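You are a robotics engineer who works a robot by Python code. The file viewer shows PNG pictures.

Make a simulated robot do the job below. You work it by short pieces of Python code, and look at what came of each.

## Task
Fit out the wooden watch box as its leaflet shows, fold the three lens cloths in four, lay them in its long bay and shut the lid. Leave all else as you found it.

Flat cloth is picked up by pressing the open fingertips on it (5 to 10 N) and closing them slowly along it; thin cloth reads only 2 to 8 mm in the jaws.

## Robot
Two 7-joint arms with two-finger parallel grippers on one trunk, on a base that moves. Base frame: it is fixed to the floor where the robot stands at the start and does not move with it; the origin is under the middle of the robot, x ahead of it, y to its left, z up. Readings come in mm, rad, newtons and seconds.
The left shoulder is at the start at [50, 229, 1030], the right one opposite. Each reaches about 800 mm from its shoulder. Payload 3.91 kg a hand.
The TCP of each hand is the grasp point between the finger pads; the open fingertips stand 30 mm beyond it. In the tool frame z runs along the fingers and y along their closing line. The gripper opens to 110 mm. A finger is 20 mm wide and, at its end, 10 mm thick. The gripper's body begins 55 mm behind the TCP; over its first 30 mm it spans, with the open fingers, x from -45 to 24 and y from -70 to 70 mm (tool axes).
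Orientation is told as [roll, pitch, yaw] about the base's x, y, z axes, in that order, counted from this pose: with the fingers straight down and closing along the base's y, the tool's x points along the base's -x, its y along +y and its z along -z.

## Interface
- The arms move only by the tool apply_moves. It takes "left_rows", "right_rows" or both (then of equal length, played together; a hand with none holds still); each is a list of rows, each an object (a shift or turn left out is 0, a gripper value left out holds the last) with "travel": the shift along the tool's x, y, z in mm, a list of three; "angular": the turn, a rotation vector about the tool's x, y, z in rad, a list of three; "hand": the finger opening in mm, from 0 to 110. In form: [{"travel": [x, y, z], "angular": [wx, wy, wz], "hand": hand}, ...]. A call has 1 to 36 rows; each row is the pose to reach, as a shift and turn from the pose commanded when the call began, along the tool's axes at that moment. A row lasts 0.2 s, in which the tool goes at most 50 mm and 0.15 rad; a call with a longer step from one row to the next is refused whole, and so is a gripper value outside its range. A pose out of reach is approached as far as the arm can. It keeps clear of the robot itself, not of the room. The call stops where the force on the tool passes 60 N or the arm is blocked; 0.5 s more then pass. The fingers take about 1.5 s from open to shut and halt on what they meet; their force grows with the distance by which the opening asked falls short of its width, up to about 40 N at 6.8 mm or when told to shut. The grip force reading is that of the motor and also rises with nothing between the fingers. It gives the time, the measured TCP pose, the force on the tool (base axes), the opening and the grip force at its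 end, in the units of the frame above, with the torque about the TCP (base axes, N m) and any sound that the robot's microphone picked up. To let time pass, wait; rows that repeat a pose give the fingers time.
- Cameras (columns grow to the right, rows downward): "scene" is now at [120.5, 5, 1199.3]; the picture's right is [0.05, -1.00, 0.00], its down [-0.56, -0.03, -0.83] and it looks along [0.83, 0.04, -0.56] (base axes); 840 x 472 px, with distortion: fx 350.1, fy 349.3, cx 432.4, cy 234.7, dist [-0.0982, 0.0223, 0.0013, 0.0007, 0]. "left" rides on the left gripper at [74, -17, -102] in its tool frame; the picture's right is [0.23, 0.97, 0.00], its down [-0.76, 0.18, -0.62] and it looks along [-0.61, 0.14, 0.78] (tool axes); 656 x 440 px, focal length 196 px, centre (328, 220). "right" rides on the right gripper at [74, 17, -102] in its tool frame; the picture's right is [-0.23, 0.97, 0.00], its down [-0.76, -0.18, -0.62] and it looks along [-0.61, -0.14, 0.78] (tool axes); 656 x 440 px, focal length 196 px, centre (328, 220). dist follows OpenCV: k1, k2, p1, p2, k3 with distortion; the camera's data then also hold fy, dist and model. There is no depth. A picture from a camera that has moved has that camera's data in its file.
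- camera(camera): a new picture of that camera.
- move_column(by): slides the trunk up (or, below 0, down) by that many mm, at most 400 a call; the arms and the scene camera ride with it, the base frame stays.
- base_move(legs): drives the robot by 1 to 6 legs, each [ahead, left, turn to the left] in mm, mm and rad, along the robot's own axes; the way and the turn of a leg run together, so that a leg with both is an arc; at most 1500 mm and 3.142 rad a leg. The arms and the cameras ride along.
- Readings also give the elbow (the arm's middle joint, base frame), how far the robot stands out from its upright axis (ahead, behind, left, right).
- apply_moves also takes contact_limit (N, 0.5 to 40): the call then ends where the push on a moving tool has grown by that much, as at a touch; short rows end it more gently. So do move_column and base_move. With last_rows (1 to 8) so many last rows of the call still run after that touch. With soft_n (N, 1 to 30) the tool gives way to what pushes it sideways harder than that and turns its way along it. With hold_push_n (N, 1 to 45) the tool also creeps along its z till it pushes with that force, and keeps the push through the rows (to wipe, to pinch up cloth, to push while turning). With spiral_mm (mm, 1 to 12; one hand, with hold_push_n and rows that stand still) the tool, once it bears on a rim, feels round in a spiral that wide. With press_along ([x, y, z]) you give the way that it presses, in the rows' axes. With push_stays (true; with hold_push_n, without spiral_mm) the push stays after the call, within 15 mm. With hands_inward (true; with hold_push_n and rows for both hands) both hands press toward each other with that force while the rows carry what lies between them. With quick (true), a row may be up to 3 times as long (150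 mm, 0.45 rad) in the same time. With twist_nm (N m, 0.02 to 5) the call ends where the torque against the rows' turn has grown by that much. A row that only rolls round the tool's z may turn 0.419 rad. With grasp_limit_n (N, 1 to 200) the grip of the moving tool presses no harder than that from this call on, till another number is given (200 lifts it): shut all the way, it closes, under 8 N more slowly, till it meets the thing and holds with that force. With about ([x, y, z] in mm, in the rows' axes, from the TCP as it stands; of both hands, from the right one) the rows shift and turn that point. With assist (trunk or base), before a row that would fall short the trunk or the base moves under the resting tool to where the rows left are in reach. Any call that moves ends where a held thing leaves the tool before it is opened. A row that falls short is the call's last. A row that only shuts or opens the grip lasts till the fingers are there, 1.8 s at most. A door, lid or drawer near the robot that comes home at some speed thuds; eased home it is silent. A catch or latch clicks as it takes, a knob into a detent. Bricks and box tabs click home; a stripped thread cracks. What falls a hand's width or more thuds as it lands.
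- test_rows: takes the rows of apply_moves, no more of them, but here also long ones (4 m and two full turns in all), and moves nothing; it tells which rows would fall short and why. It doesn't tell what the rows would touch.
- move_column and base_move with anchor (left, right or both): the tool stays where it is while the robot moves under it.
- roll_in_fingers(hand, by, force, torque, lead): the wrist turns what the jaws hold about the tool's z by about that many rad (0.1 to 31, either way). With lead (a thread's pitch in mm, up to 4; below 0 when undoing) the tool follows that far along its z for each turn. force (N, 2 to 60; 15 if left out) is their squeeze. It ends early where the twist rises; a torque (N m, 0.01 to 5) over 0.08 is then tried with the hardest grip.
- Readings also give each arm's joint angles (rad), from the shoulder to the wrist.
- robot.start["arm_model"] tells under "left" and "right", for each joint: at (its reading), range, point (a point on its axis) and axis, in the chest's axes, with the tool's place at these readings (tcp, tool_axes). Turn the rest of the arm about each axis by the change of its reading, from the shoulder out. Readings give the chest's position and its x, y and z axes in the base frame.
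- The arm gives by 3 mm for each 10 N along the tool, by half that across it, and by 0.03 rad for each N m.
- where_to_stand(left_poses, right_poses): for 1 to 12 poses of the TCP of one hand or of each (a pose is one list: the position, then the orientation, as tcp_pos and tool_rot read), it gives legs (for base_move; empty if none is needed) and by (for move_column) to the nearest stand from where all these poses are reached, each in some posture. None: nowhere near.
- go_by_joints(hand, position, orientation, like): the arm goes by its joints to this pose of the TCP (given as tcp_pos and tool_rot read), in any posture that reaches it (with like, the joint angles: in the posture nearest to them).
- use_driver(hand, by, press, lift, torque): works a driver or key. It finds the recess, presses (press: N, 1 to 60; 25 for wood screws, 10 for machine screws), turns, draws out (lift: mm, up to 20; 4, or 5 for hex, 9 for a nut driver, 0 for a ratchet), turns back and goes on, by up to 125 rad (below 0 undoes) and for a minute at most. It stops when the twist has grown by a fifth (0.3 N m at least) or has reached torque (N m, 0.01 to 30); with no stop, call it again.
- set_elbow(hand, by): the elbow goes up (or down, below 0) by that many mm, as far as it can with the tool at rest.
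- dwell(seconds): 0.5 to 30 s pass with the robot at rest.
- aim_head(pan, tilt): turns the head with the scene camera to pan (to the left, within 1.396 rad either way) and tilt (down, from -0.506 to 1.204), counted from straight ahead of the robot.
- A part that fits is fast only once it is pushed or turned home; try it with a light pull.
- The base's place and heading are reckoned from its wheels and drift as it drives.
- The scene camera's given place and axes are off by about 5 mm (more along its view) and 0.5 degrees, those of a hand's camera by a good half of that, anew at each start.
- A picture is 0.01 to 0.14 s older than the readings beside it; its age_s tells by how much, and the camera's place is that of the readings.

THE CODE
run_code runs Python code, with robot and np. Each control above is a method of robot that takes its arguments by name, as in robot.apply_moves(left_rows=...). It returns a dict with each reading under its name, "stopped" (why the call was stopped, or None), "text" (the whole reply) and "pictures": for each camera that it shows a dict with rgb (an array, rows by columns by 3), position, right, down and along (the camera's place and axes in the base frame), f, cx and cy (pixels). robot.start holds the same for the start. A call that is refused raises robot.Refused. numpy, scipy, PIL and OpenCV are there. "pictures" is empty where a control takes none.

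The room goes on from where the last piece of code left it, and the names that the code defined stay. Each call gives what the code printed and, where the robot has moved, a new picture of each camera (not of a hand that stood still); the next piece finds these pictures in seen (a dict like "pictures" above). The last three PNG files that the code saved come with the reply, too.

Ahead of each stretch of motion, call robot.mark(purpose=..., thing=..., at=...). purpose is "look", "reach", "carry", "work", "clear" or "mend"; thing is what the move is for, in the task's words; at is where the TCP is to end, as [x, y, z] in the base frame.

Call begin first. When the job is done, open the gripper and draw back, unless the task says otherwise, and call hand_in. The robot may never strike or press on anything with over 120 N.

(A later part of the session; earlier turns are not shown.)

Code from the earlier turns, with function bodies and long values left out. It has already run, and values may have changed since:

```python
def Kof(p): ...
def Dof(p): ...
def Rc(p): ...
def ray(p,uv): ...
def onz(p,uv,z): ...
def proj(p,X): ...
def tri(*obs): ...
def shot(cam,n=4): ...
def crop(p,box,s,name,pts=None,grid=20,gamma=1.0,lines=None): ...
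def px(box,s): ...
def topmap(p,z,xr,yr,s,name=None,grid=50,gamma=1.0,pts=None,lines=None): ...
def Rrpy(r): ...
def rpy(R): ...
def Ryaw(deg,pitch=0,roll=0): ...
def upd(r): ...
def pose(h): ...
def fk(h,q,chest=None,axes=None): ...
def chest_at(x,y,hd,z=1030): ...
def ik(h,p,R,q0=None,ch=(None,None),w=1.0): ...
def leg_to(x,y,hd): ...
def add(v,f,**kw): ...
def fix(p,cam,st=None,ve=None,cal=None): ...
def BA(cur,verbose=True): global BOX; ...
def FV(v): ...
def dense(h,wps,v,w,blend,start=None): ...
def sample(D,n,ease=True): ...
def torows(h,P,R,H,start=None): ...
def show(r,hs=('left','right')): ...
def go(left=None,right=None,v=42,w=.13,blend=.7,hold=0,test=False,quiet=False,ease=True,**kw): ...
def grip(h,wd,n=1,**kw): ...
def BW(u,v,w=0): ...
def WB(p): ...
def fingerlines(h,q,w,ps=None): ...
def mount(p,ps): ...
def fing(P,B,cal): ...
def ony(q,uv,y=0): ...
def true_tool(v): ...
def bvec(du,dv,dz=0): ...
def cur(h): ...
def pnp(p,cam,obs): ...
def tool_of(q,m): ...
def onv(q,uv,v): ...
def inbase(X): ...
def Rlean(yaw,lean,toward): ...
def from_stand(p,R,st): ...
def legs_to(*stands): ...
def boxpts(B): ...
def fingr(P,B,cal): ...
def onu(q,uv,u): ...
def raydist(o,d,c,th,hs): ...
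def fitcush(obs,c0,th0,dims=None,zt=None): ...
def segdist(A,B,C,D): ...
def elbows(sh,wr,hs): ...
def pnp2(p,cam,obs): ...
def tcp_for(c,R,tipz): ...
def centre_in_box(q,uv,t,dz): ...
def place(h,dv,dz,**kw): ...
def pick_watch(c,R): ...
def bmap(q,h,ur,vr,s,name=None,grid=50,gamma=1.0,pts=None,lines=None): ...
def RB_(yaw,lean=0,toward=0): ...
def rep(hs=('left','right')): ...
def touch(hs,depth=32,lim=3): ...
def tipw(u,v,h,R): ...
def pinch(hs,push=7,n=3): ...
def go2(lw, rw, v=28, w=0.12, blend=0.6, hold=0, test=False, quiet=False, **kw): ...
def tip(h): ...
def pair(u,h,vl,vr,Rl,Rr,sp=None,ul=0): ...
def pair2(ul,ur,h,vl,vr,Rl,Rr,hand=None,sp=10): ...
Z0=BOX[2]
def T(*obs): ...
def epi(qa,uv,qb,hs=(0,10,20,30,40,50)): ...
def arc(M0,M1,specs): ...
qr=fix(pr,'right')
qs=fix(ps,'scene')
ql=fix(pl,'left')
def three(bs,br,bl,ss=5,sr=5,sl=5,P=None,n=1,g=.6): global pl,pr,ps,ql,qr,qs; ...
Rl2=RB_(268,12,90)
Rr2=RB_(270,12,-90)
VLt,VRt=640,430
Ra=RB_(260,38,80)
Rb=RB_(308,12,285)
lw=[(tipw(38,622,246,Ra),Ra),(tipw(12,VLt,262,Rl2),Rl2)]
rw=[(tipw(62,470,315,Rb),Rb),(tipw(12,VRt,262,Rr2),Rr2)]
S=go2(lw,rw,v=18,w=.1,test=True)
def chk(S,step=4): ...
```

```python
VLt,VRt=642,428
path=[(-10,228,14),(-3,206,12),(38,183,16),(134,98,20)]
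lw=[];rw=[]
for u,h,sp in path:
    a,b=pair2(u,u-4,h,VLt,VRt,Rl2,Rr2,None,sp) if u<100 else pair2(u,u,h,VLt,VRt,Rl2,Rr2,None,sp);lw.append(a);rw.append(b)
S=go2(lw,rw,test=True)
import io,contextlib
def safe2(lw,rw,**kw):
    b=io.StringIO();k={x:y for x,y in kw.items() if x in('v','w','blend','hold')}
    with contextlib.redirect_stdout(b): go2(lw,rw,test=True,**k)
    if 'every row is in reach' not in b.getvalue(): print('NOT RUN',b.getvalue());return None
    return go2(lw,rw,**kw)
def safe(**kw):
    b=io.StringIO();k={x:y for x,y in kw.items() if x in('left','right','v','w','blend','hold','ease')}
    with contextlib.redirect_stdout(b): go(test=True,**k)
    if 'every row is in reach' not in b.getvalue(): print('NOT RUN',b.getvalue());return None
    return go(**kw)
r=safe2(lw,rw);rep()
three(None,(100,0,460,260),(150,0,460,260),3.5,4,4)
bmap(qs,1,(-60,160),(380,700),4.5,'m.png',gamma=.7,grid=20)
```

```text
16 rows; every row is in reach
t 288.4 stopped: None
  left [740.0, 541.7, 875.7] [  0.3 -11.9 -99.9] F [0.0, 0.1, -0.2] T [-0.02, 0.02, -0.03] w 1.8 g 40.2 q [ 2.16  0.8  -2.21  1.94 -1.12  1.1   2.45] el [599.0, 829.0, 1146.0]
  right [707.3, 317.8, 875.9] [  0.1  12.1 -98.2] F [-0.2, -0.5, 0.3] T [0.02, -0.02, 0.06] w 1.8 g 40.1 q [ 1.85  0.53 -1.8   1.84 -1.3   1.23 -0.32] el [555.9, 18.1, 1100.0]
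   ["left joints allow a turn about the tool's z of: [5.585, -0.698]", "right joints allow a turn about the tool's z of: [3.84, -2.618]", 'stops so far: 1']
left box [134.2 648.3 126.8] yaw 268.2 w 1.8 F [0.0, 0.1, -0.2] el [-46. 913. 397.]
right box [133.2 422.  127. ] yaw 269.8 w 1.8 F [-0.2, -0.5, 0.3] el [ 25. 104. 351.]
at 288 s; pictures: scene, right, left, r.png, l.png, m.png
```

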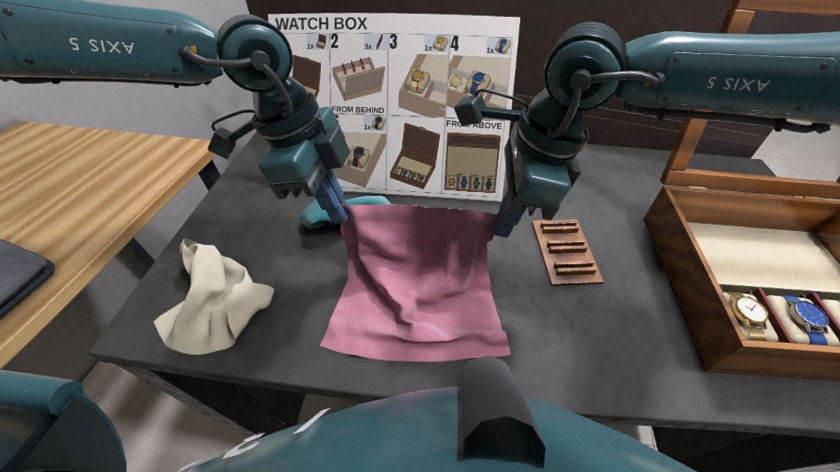

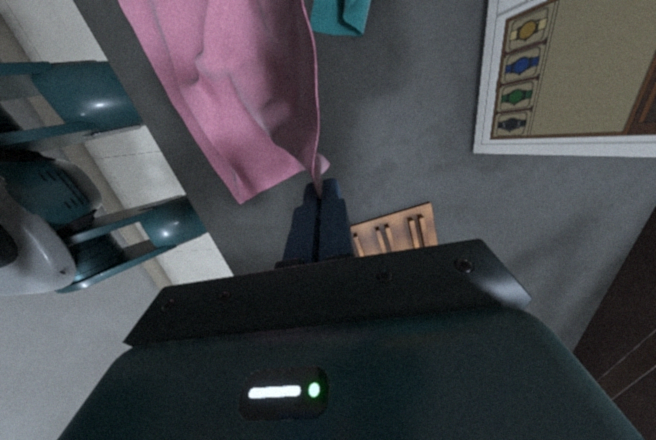

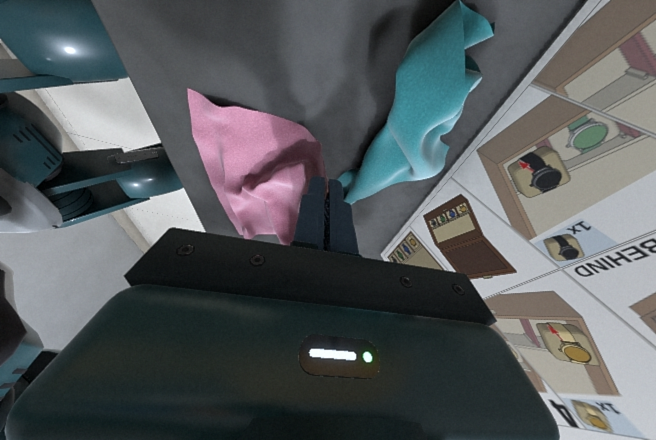

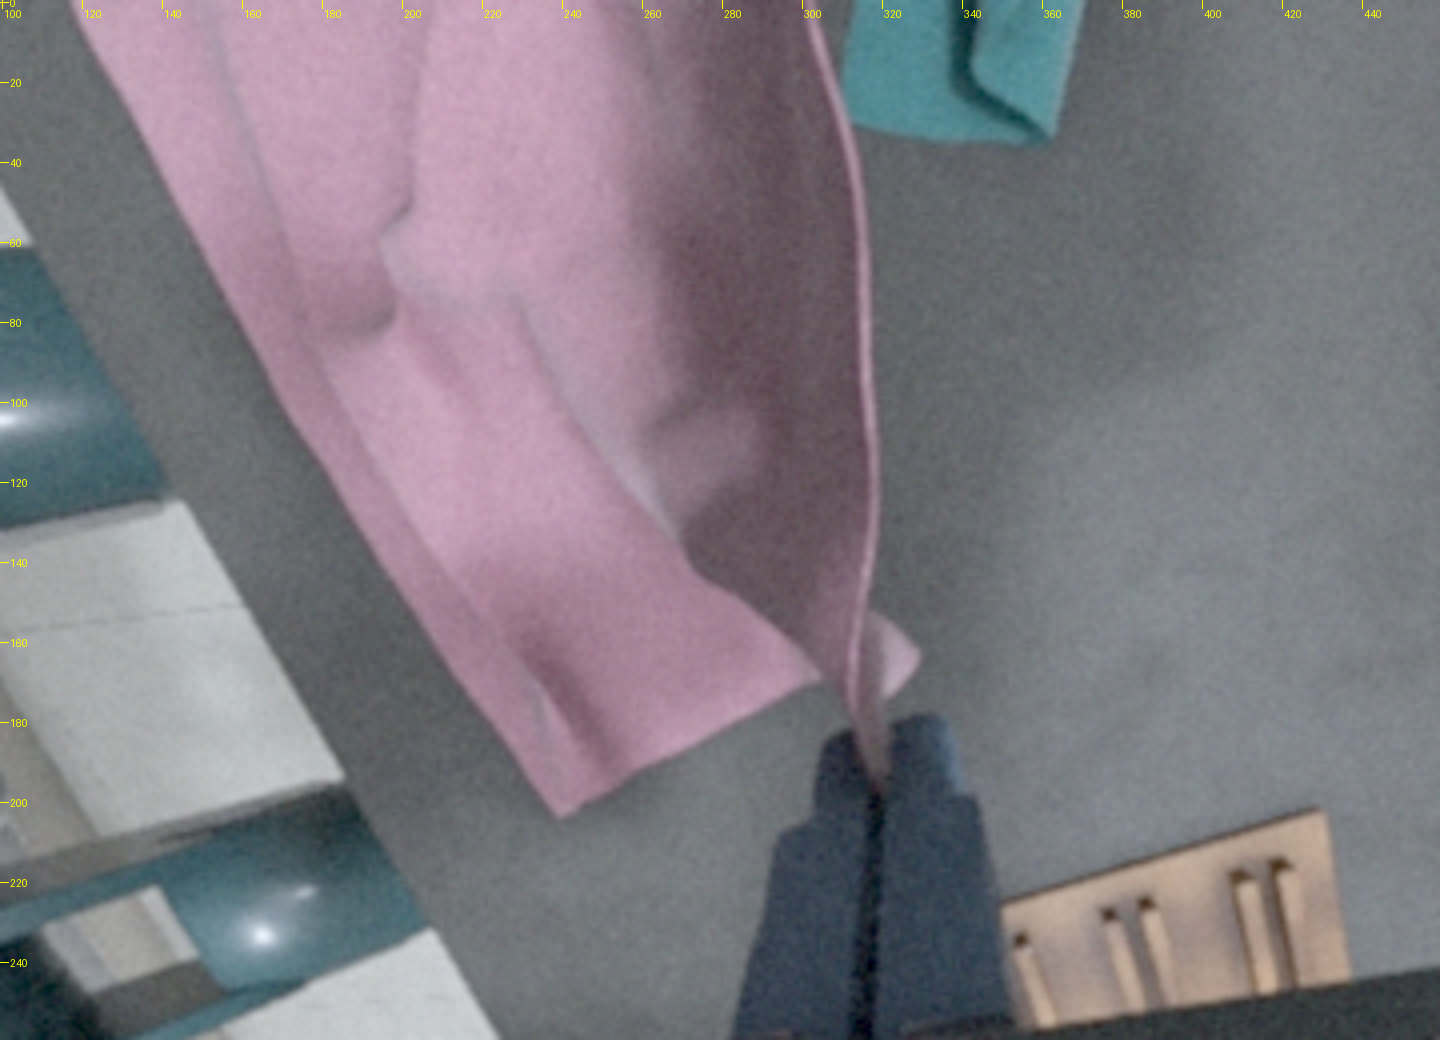

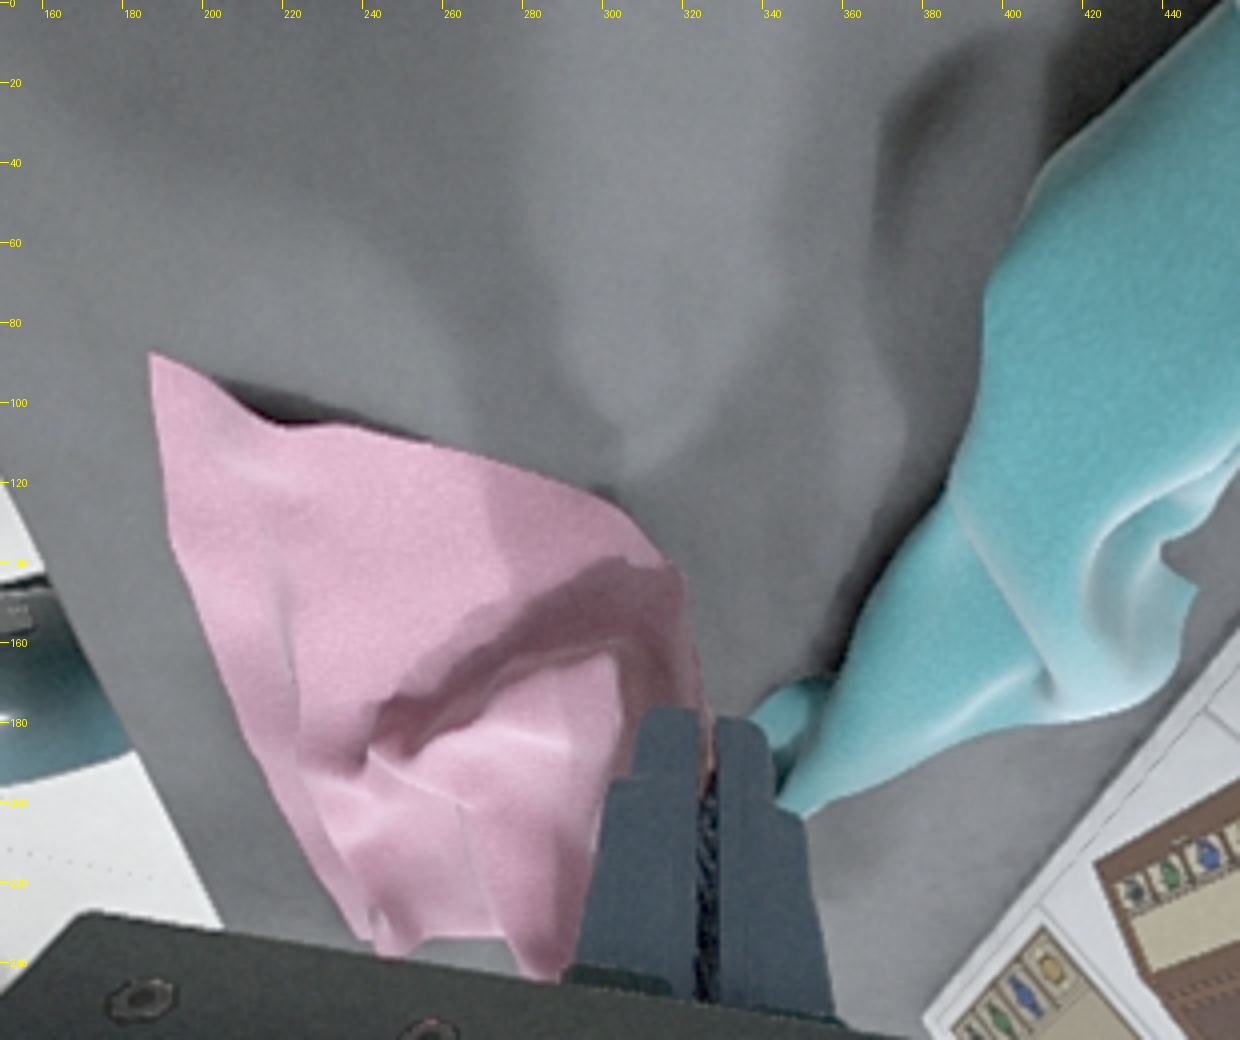

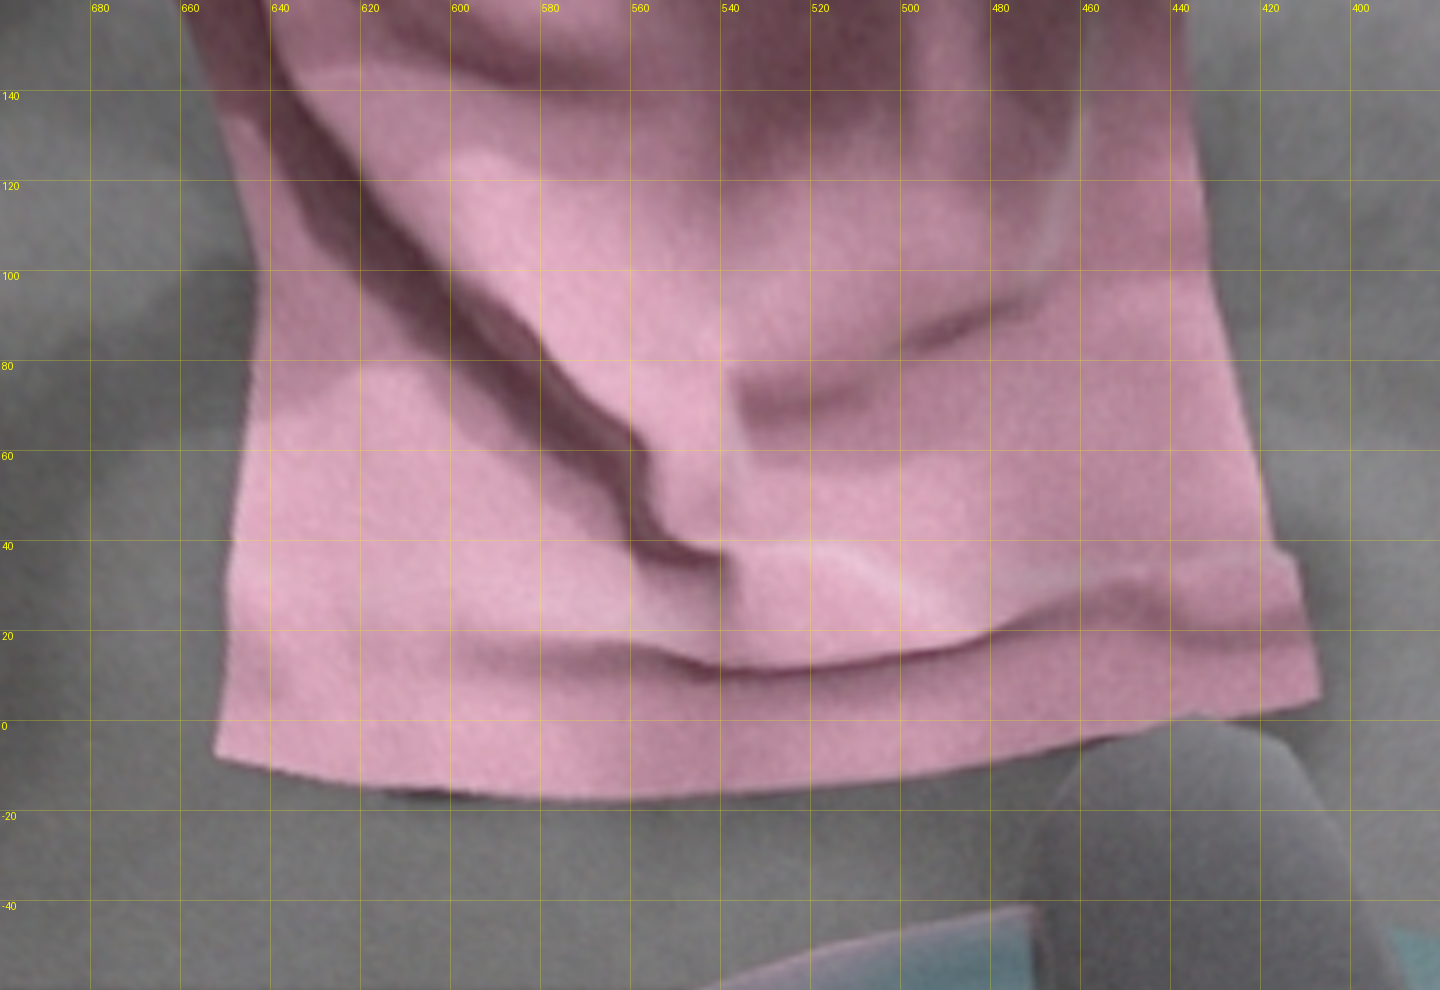

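```python
VLt,VRt=644,426
lw=[];rw=[]
for u,h,sp in[(105,160,22),(100,235,22),(116,246,10)]:
    a,b=pair2(u,u,h,VLt,VRt,Rl2,Rr2,None,sp);lw.append(a);rw.append(b)
robot.mark(purpose='mend',thing='pink lens cloth',at=[float(x) for x in rw[-1][0]])
r=safe2(lw,rw,hold=2);rep()
three((250,60,560,320),(200,0,460,220),(200,0,460,220),4,4,4)
```

```text
t 290.9 stopped: None
  left [721.9, 546.2, 1025.0] [  0.3 -12.  -99.9] F [0.2, 0.0, -0.2] T [0.0, 0.03, -0.04] w 1.8 g 40.2 q [ 2.42  0.81 -2.06  1.84 -0.86  1.43  2.43] el [561.0, 835.1, 1192.0]
  right [689.3, 318.0, 1023.7] [  0.1  12.2 -98.1] F [0.3, -0.3, 0.4] T [-0.02, 0.04, 0.06] w 1.8 g 40.5 q [ 2.09  0.53 -1.63  1.75 -1.03  1.48 -0.34] el [531.1, 23.1, 1165.0]
   ["left joints allow a turn about the tool's z of: [5.585, -0.873]", "right joints allow a turn about the tool's z of: [4.014, -2.793]", 'stops so far: 1']
left box [115.7 650.2 276.1] yaw 268.2 w 1.8 F [0.2, 0.0, -0.2] el [-84. 914. 443.]
right box [115.4 419.7 274.8] yaw 270.0 w 1.8 F [0.3, -0.3, 0.4] el [  0. 106. 416.]
at 291 s; pictures: scene, right, left, s.png, r.png, l.png
```

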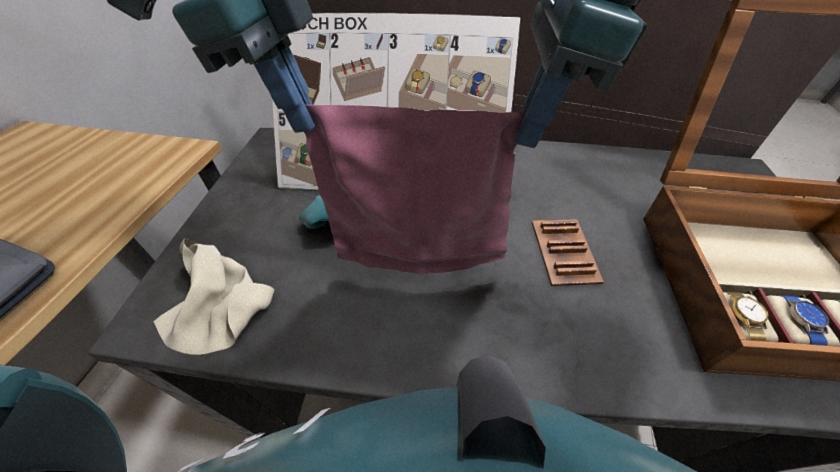

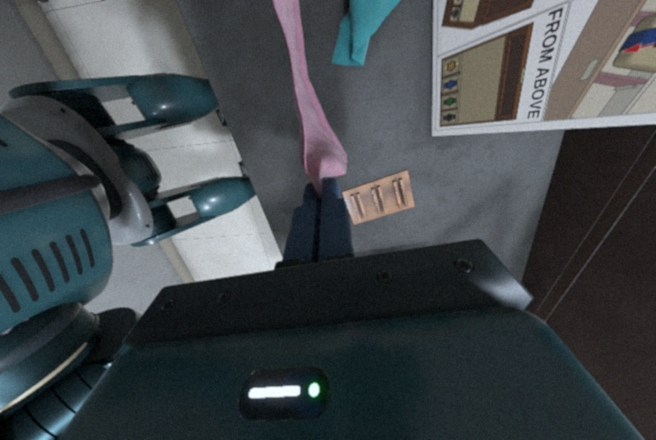

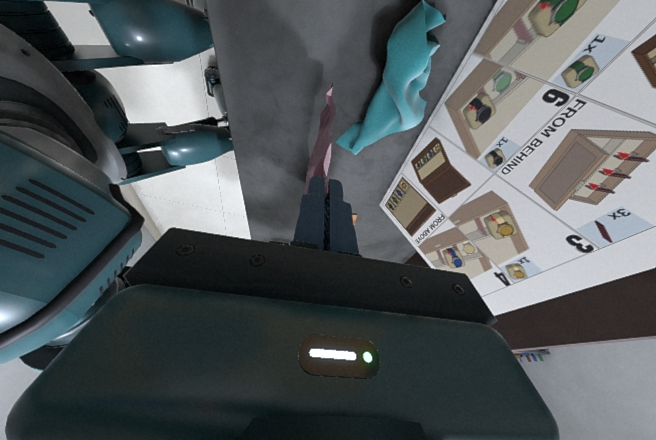

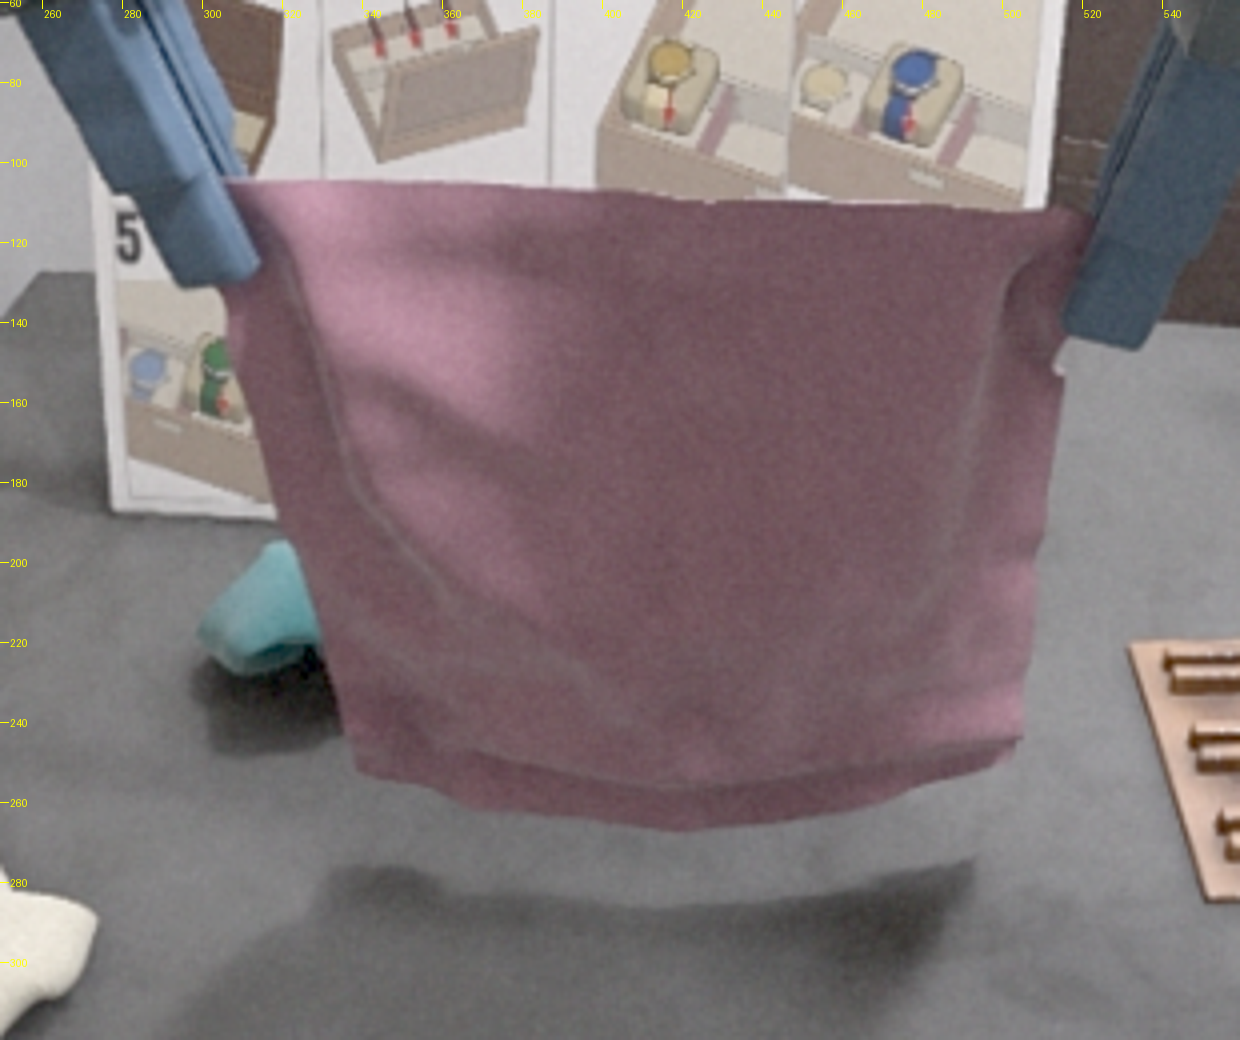

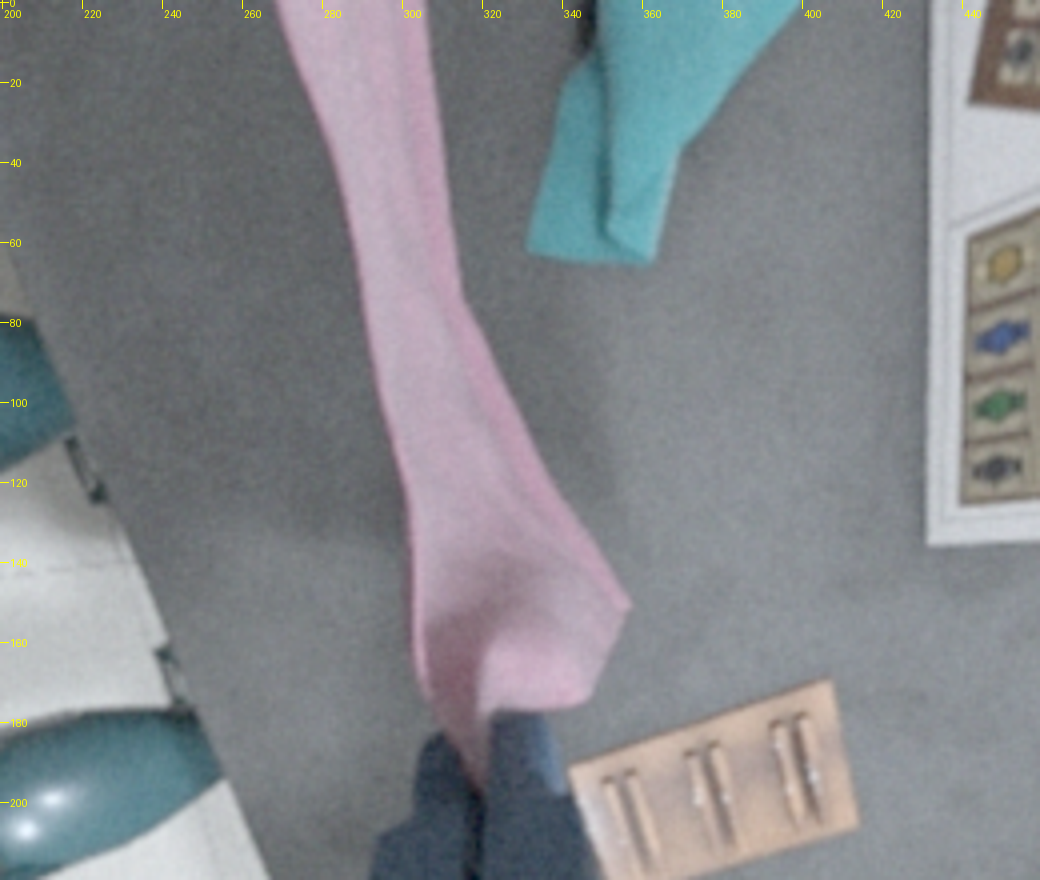

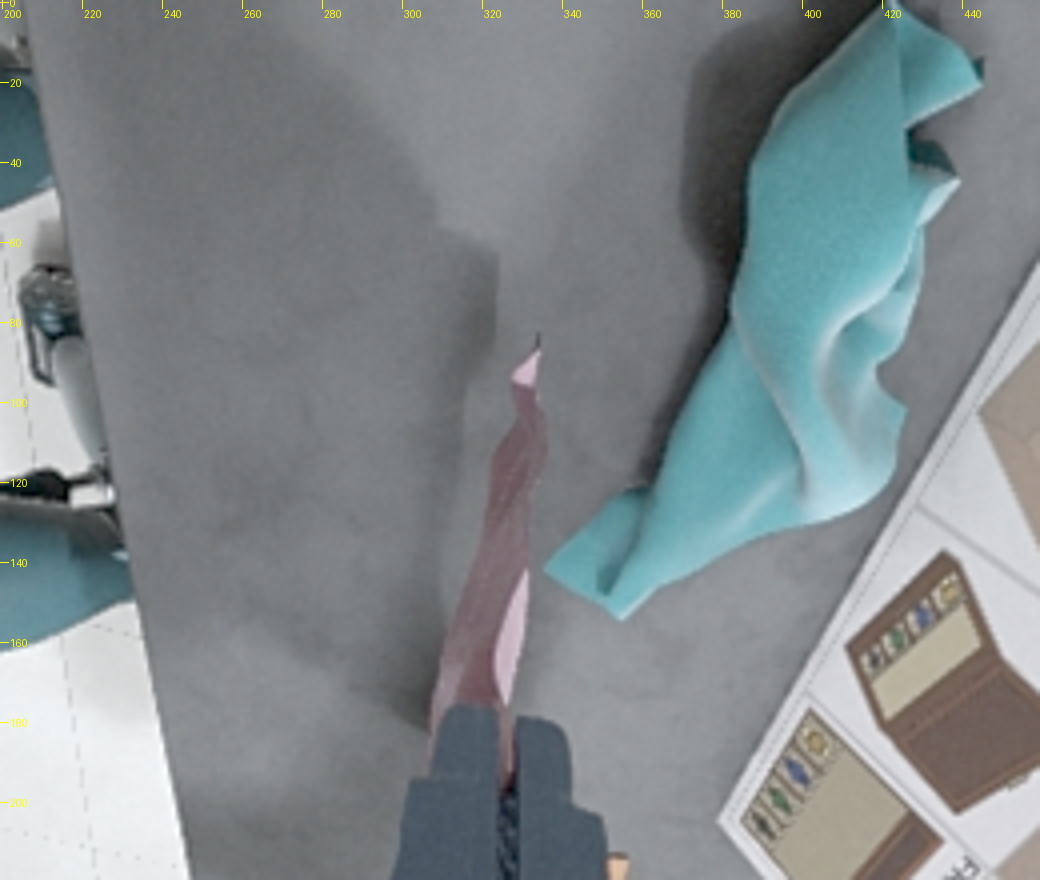

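```python
VLt,VRt=646,423
lw=[];rw=[]
for u,h,sp in[(123,226,10),(117,206,11),(76,183,16),(-18,100,20)]:
    a,b=pair2(u,u,h,VLt,VRt,Rl2,Rr2,None,sp);lw.append(a);rw.append(b)
robot.mark(purpose='work',thing='pink lens cloth',at=[float(x) for x in rw[-1][0]])
r=safe2(lw,rw);rep()
three((230,200,580,400),(240,0,600,260),(240,20,560,260),4,4,4)
```

```text
t 295.0 stopped: None
  left [589.9, 565.8, 878.9] [  0.4 -12.  -99.9] F [0.3, -0.7, -0.2] T [0.05, 0.05, -0.04] w 1.8 g 39.6 q [ 2.37  1.06 -2.26  2.51 -1.26  1.1   2.8 ] el [535.9, 889.9, 1139.0]
  right [556.0, 333.5, 877.6] [  0.   12.  -98.1] F [0.1, -0.1, 0.5] T [0.01, 0.01, 0.06] w 1.8 g 40.3 q [ 1.96  0.6  -1.8   2.39 -1.38  1.14  0.16] el [534.1, 1.1, 1126.9]
   ["left joints allow a turn about the tool's z of: [5.76, -0.175]", "right joints allow a turn about the tool's z of: [4.014, -3.142]", 'stops so far: 1']
left box [-17.8 651.1 130. ] yaw 268.2 w 1.8 F [0.3, -0.7, -0.2] el [-117.  964.  390.]
right box [-18.8 416.4 128.7] yaw 270.0 w 1.8 F [0.1, -0.1, 0.5] el [  6.  84. 378.]
at 295 s; pictures: scene, right, left, s.png, r.png, l.png
```

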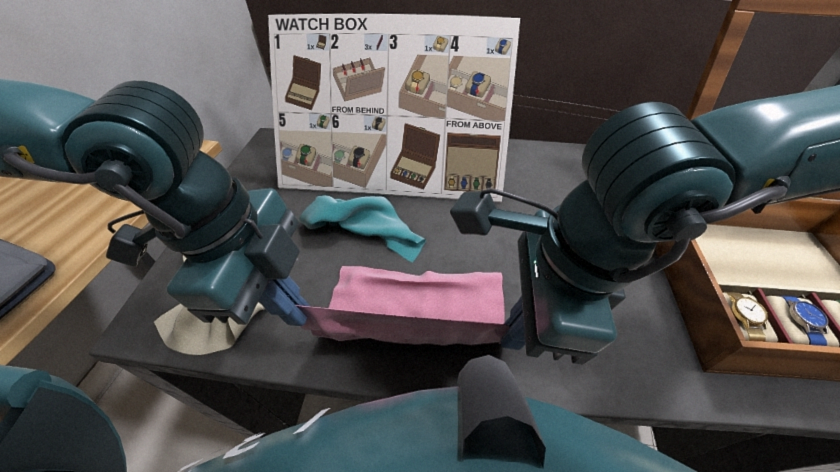

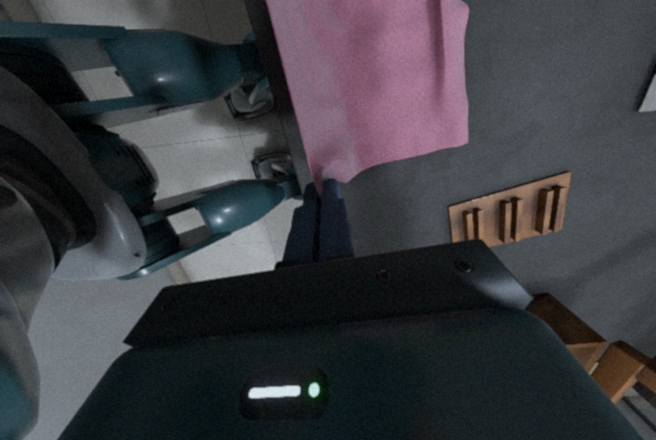

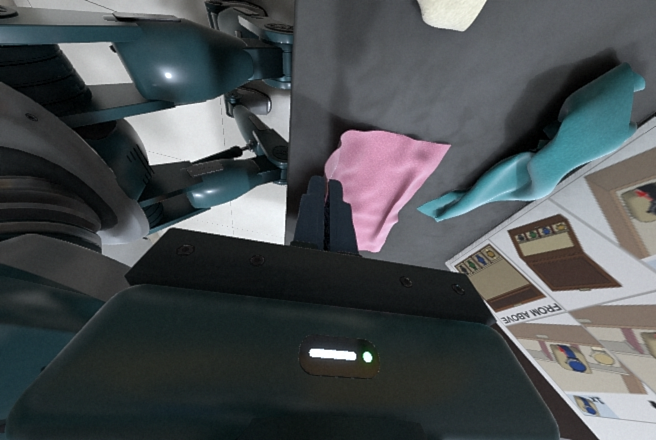

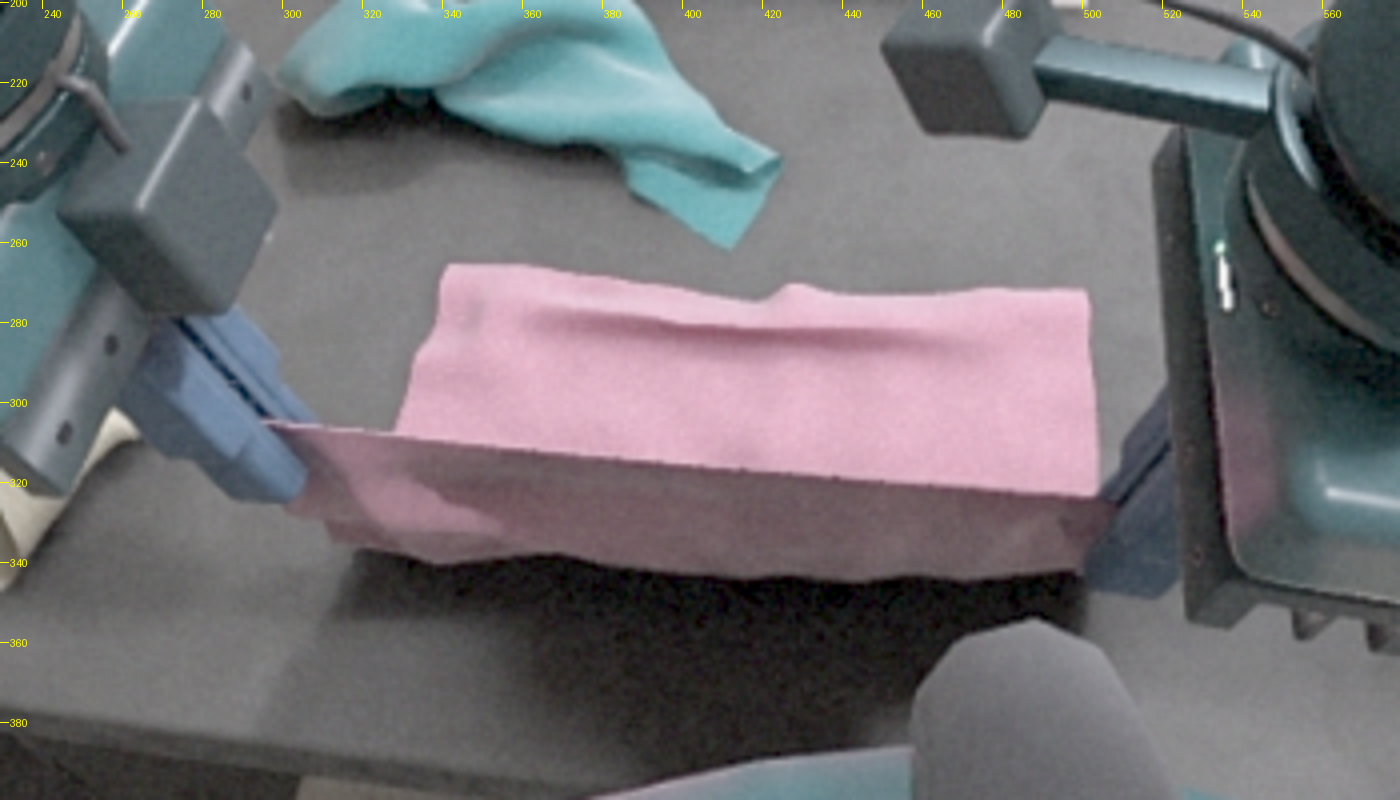

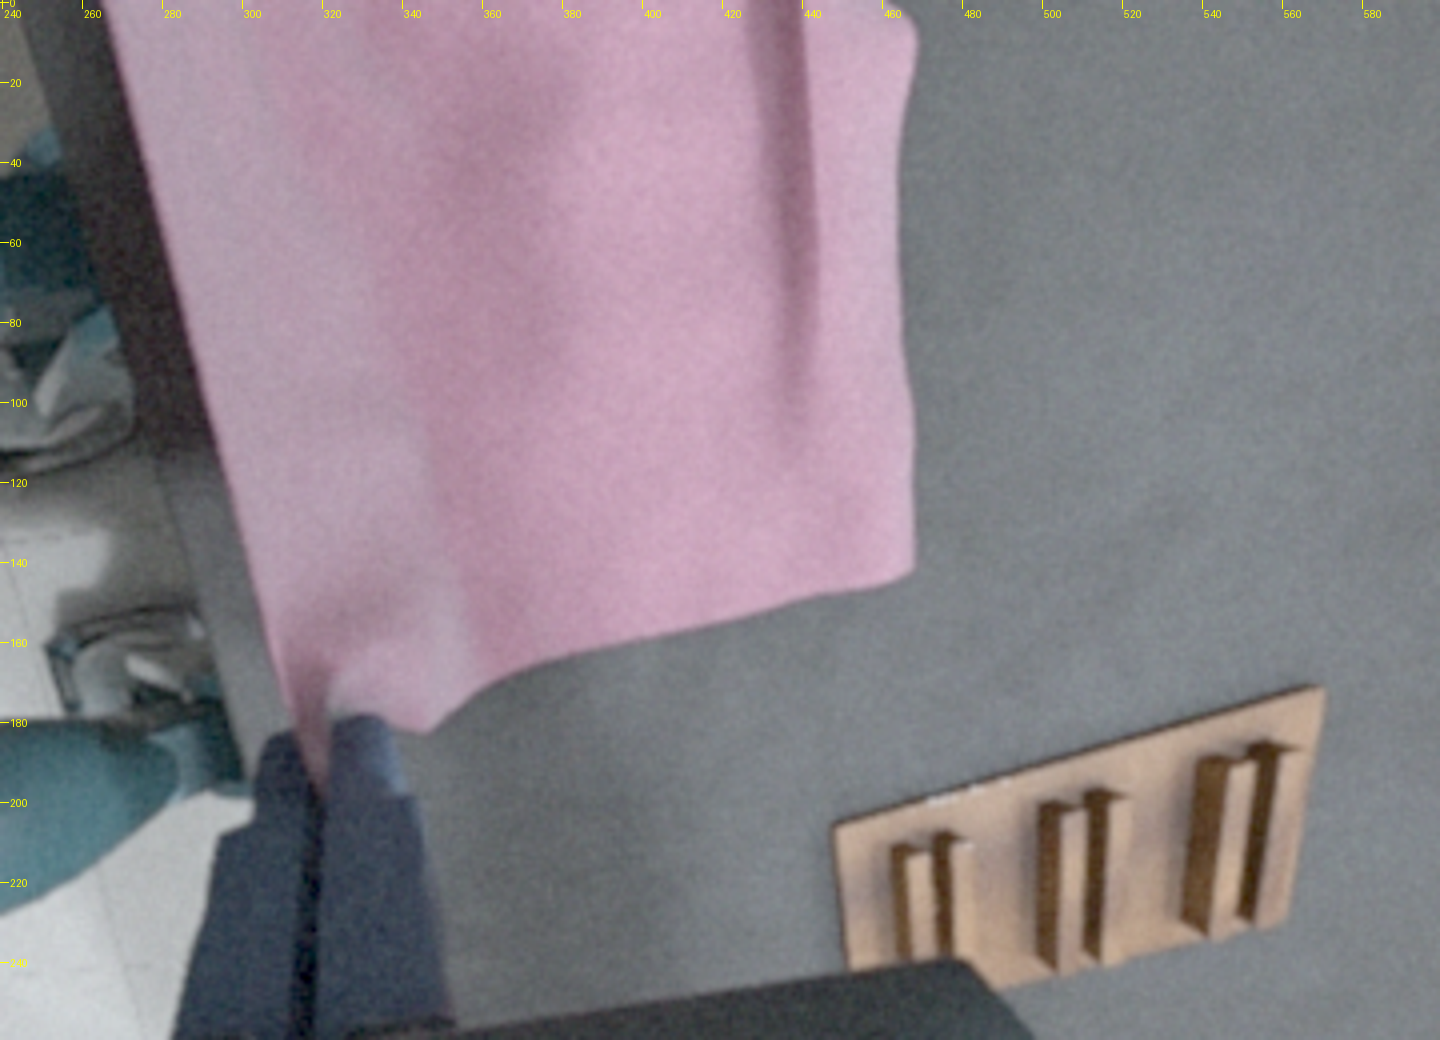

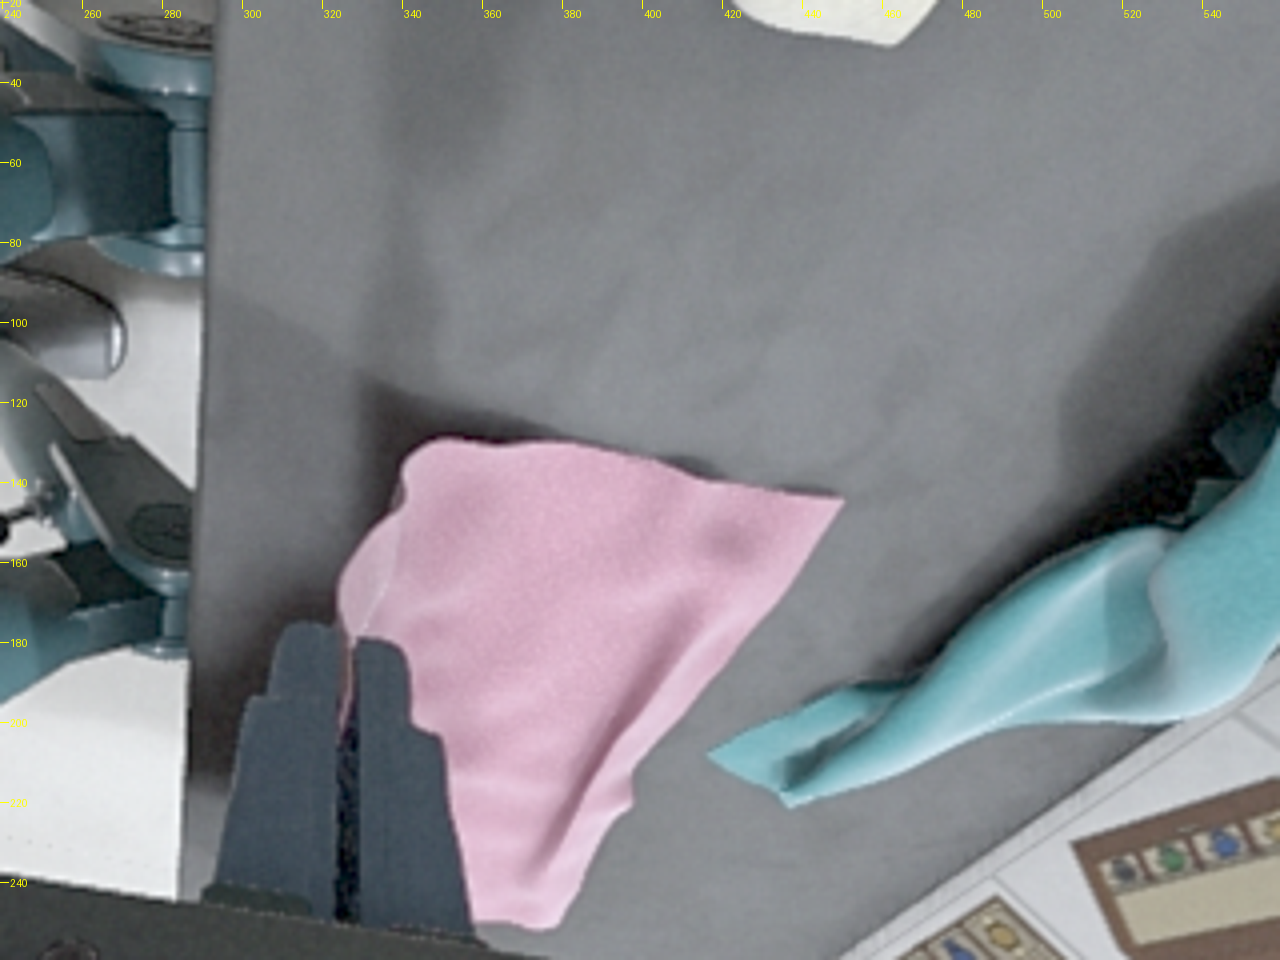

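```python
def on(q,uv,h=1): return WB(onz(q,uv,Z0+h)).round(1)
print('L',on(ql,(450.5,144)),on(qs,(341,265.5)),T((ql,(450.5,144)),(qs,(341,265.5))))
print('R',on(qr,(468,142)),on(qs,(501,272)),T((qr,(468,142)),(qs,(501,272))))
print('mid',on(qs,(410,274)),on(qs,(450,273)),on(qr,(464,60)))
print('sides',on(ql,(380,130)),on(qr,(400,159)),tip('left'),tip('right'))
print('top edge',onu(qs,(296,305),-17.8),onu(qs,(505,324),-18.8))
```

```text
L [122.6 655.    1. ] [122.3 658.7   1. ] (array([119.2, 656.9,   5.6]), array([0.2, 0.2]))
R [134.6 413.7   1. ] [134.1 415.2   1. ] (array([133.4, 414.7,   2.5]), array([0.8, 0.8]))
mid [117.3 550.9   1. ] [125.  491.5   1. ] [125.5 489.2   1. ]
sides [ 38.7 653.3   1. ] [ 61.8 411.6   1. ] [-17.771 644.882 100.63 ] [-18.802 422.576  99.329]
top edge [-17.8   642.675 122.11 ] [-18.8   433.449 124.721]
at 295 s; pictures: none, as the robot has not moved
```

```python
def RC(yaw,fu,fv):
    # lean of fu degrees toward +u and fv degrees toward +v
    return RB_(yaw,np.hypot(fu,fv),np.degrees(np.arctan2(fv,fu)))
lw=[];rw=[]
for ul,ur,h,f,sp in[(14,17,93,5,14),(52,59,68,12,16),(84,94,36,19,14),(98,109,13,22,9)]:
    a,b=pair2(ul,ur,h,646,424,RC(270,f,12),RC(272,f,-12),None,sp);lw.append(a);rw.append(b)
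r=safe2(lw,rw);rep()
three((280,220,560,360),(100,0,460,260),(150,20,460,260),5,4,4)
```

```text
t 298.5 stopped: None
  left [715.0, 548.8, 788.9] [-22.1 -11.9 -95.7] F [0.3, -0.1, 0.4] T [0.01, -0.01, 0.0] w 1.8 g 40.4 q [ 1.87  0.71 -2.21  1.73 -0.94  1.22  2.29] el [636.8, 801.9, 1091.0]
  right [693.6, 315.6, 788.9] [-21.7  12.4 -98.5] F [-0.3, -0.6, 0.1] T [0.02, -0.05, -0.05] w 1.8 g 40.3 q [ 1.61  0.45 -1.84  1.58 -1.09  1.32 -0.6 ] el [579.0, 37.0, 1034.9]
   ["left joints allow a turn about the tool's z of: [5.411, -0.873]", "right joints allow a turn about the tool's z of: [4.014, -2.443]", 'stops so far: 1']
left box [108.5 651.8  40. ] yaw 272.4 w 1.8 F [0.3, -0.1, 0.4] el [ -4. 891. 342.]
right box [119.9 417.9  40. ] yaw 269.6 w 1.8 F [-0.3, -0.6, 0.1] el [ 46. 126. 286.]
at 298 s; pictures: scene, right, left, s.png, r.png, l.png
```

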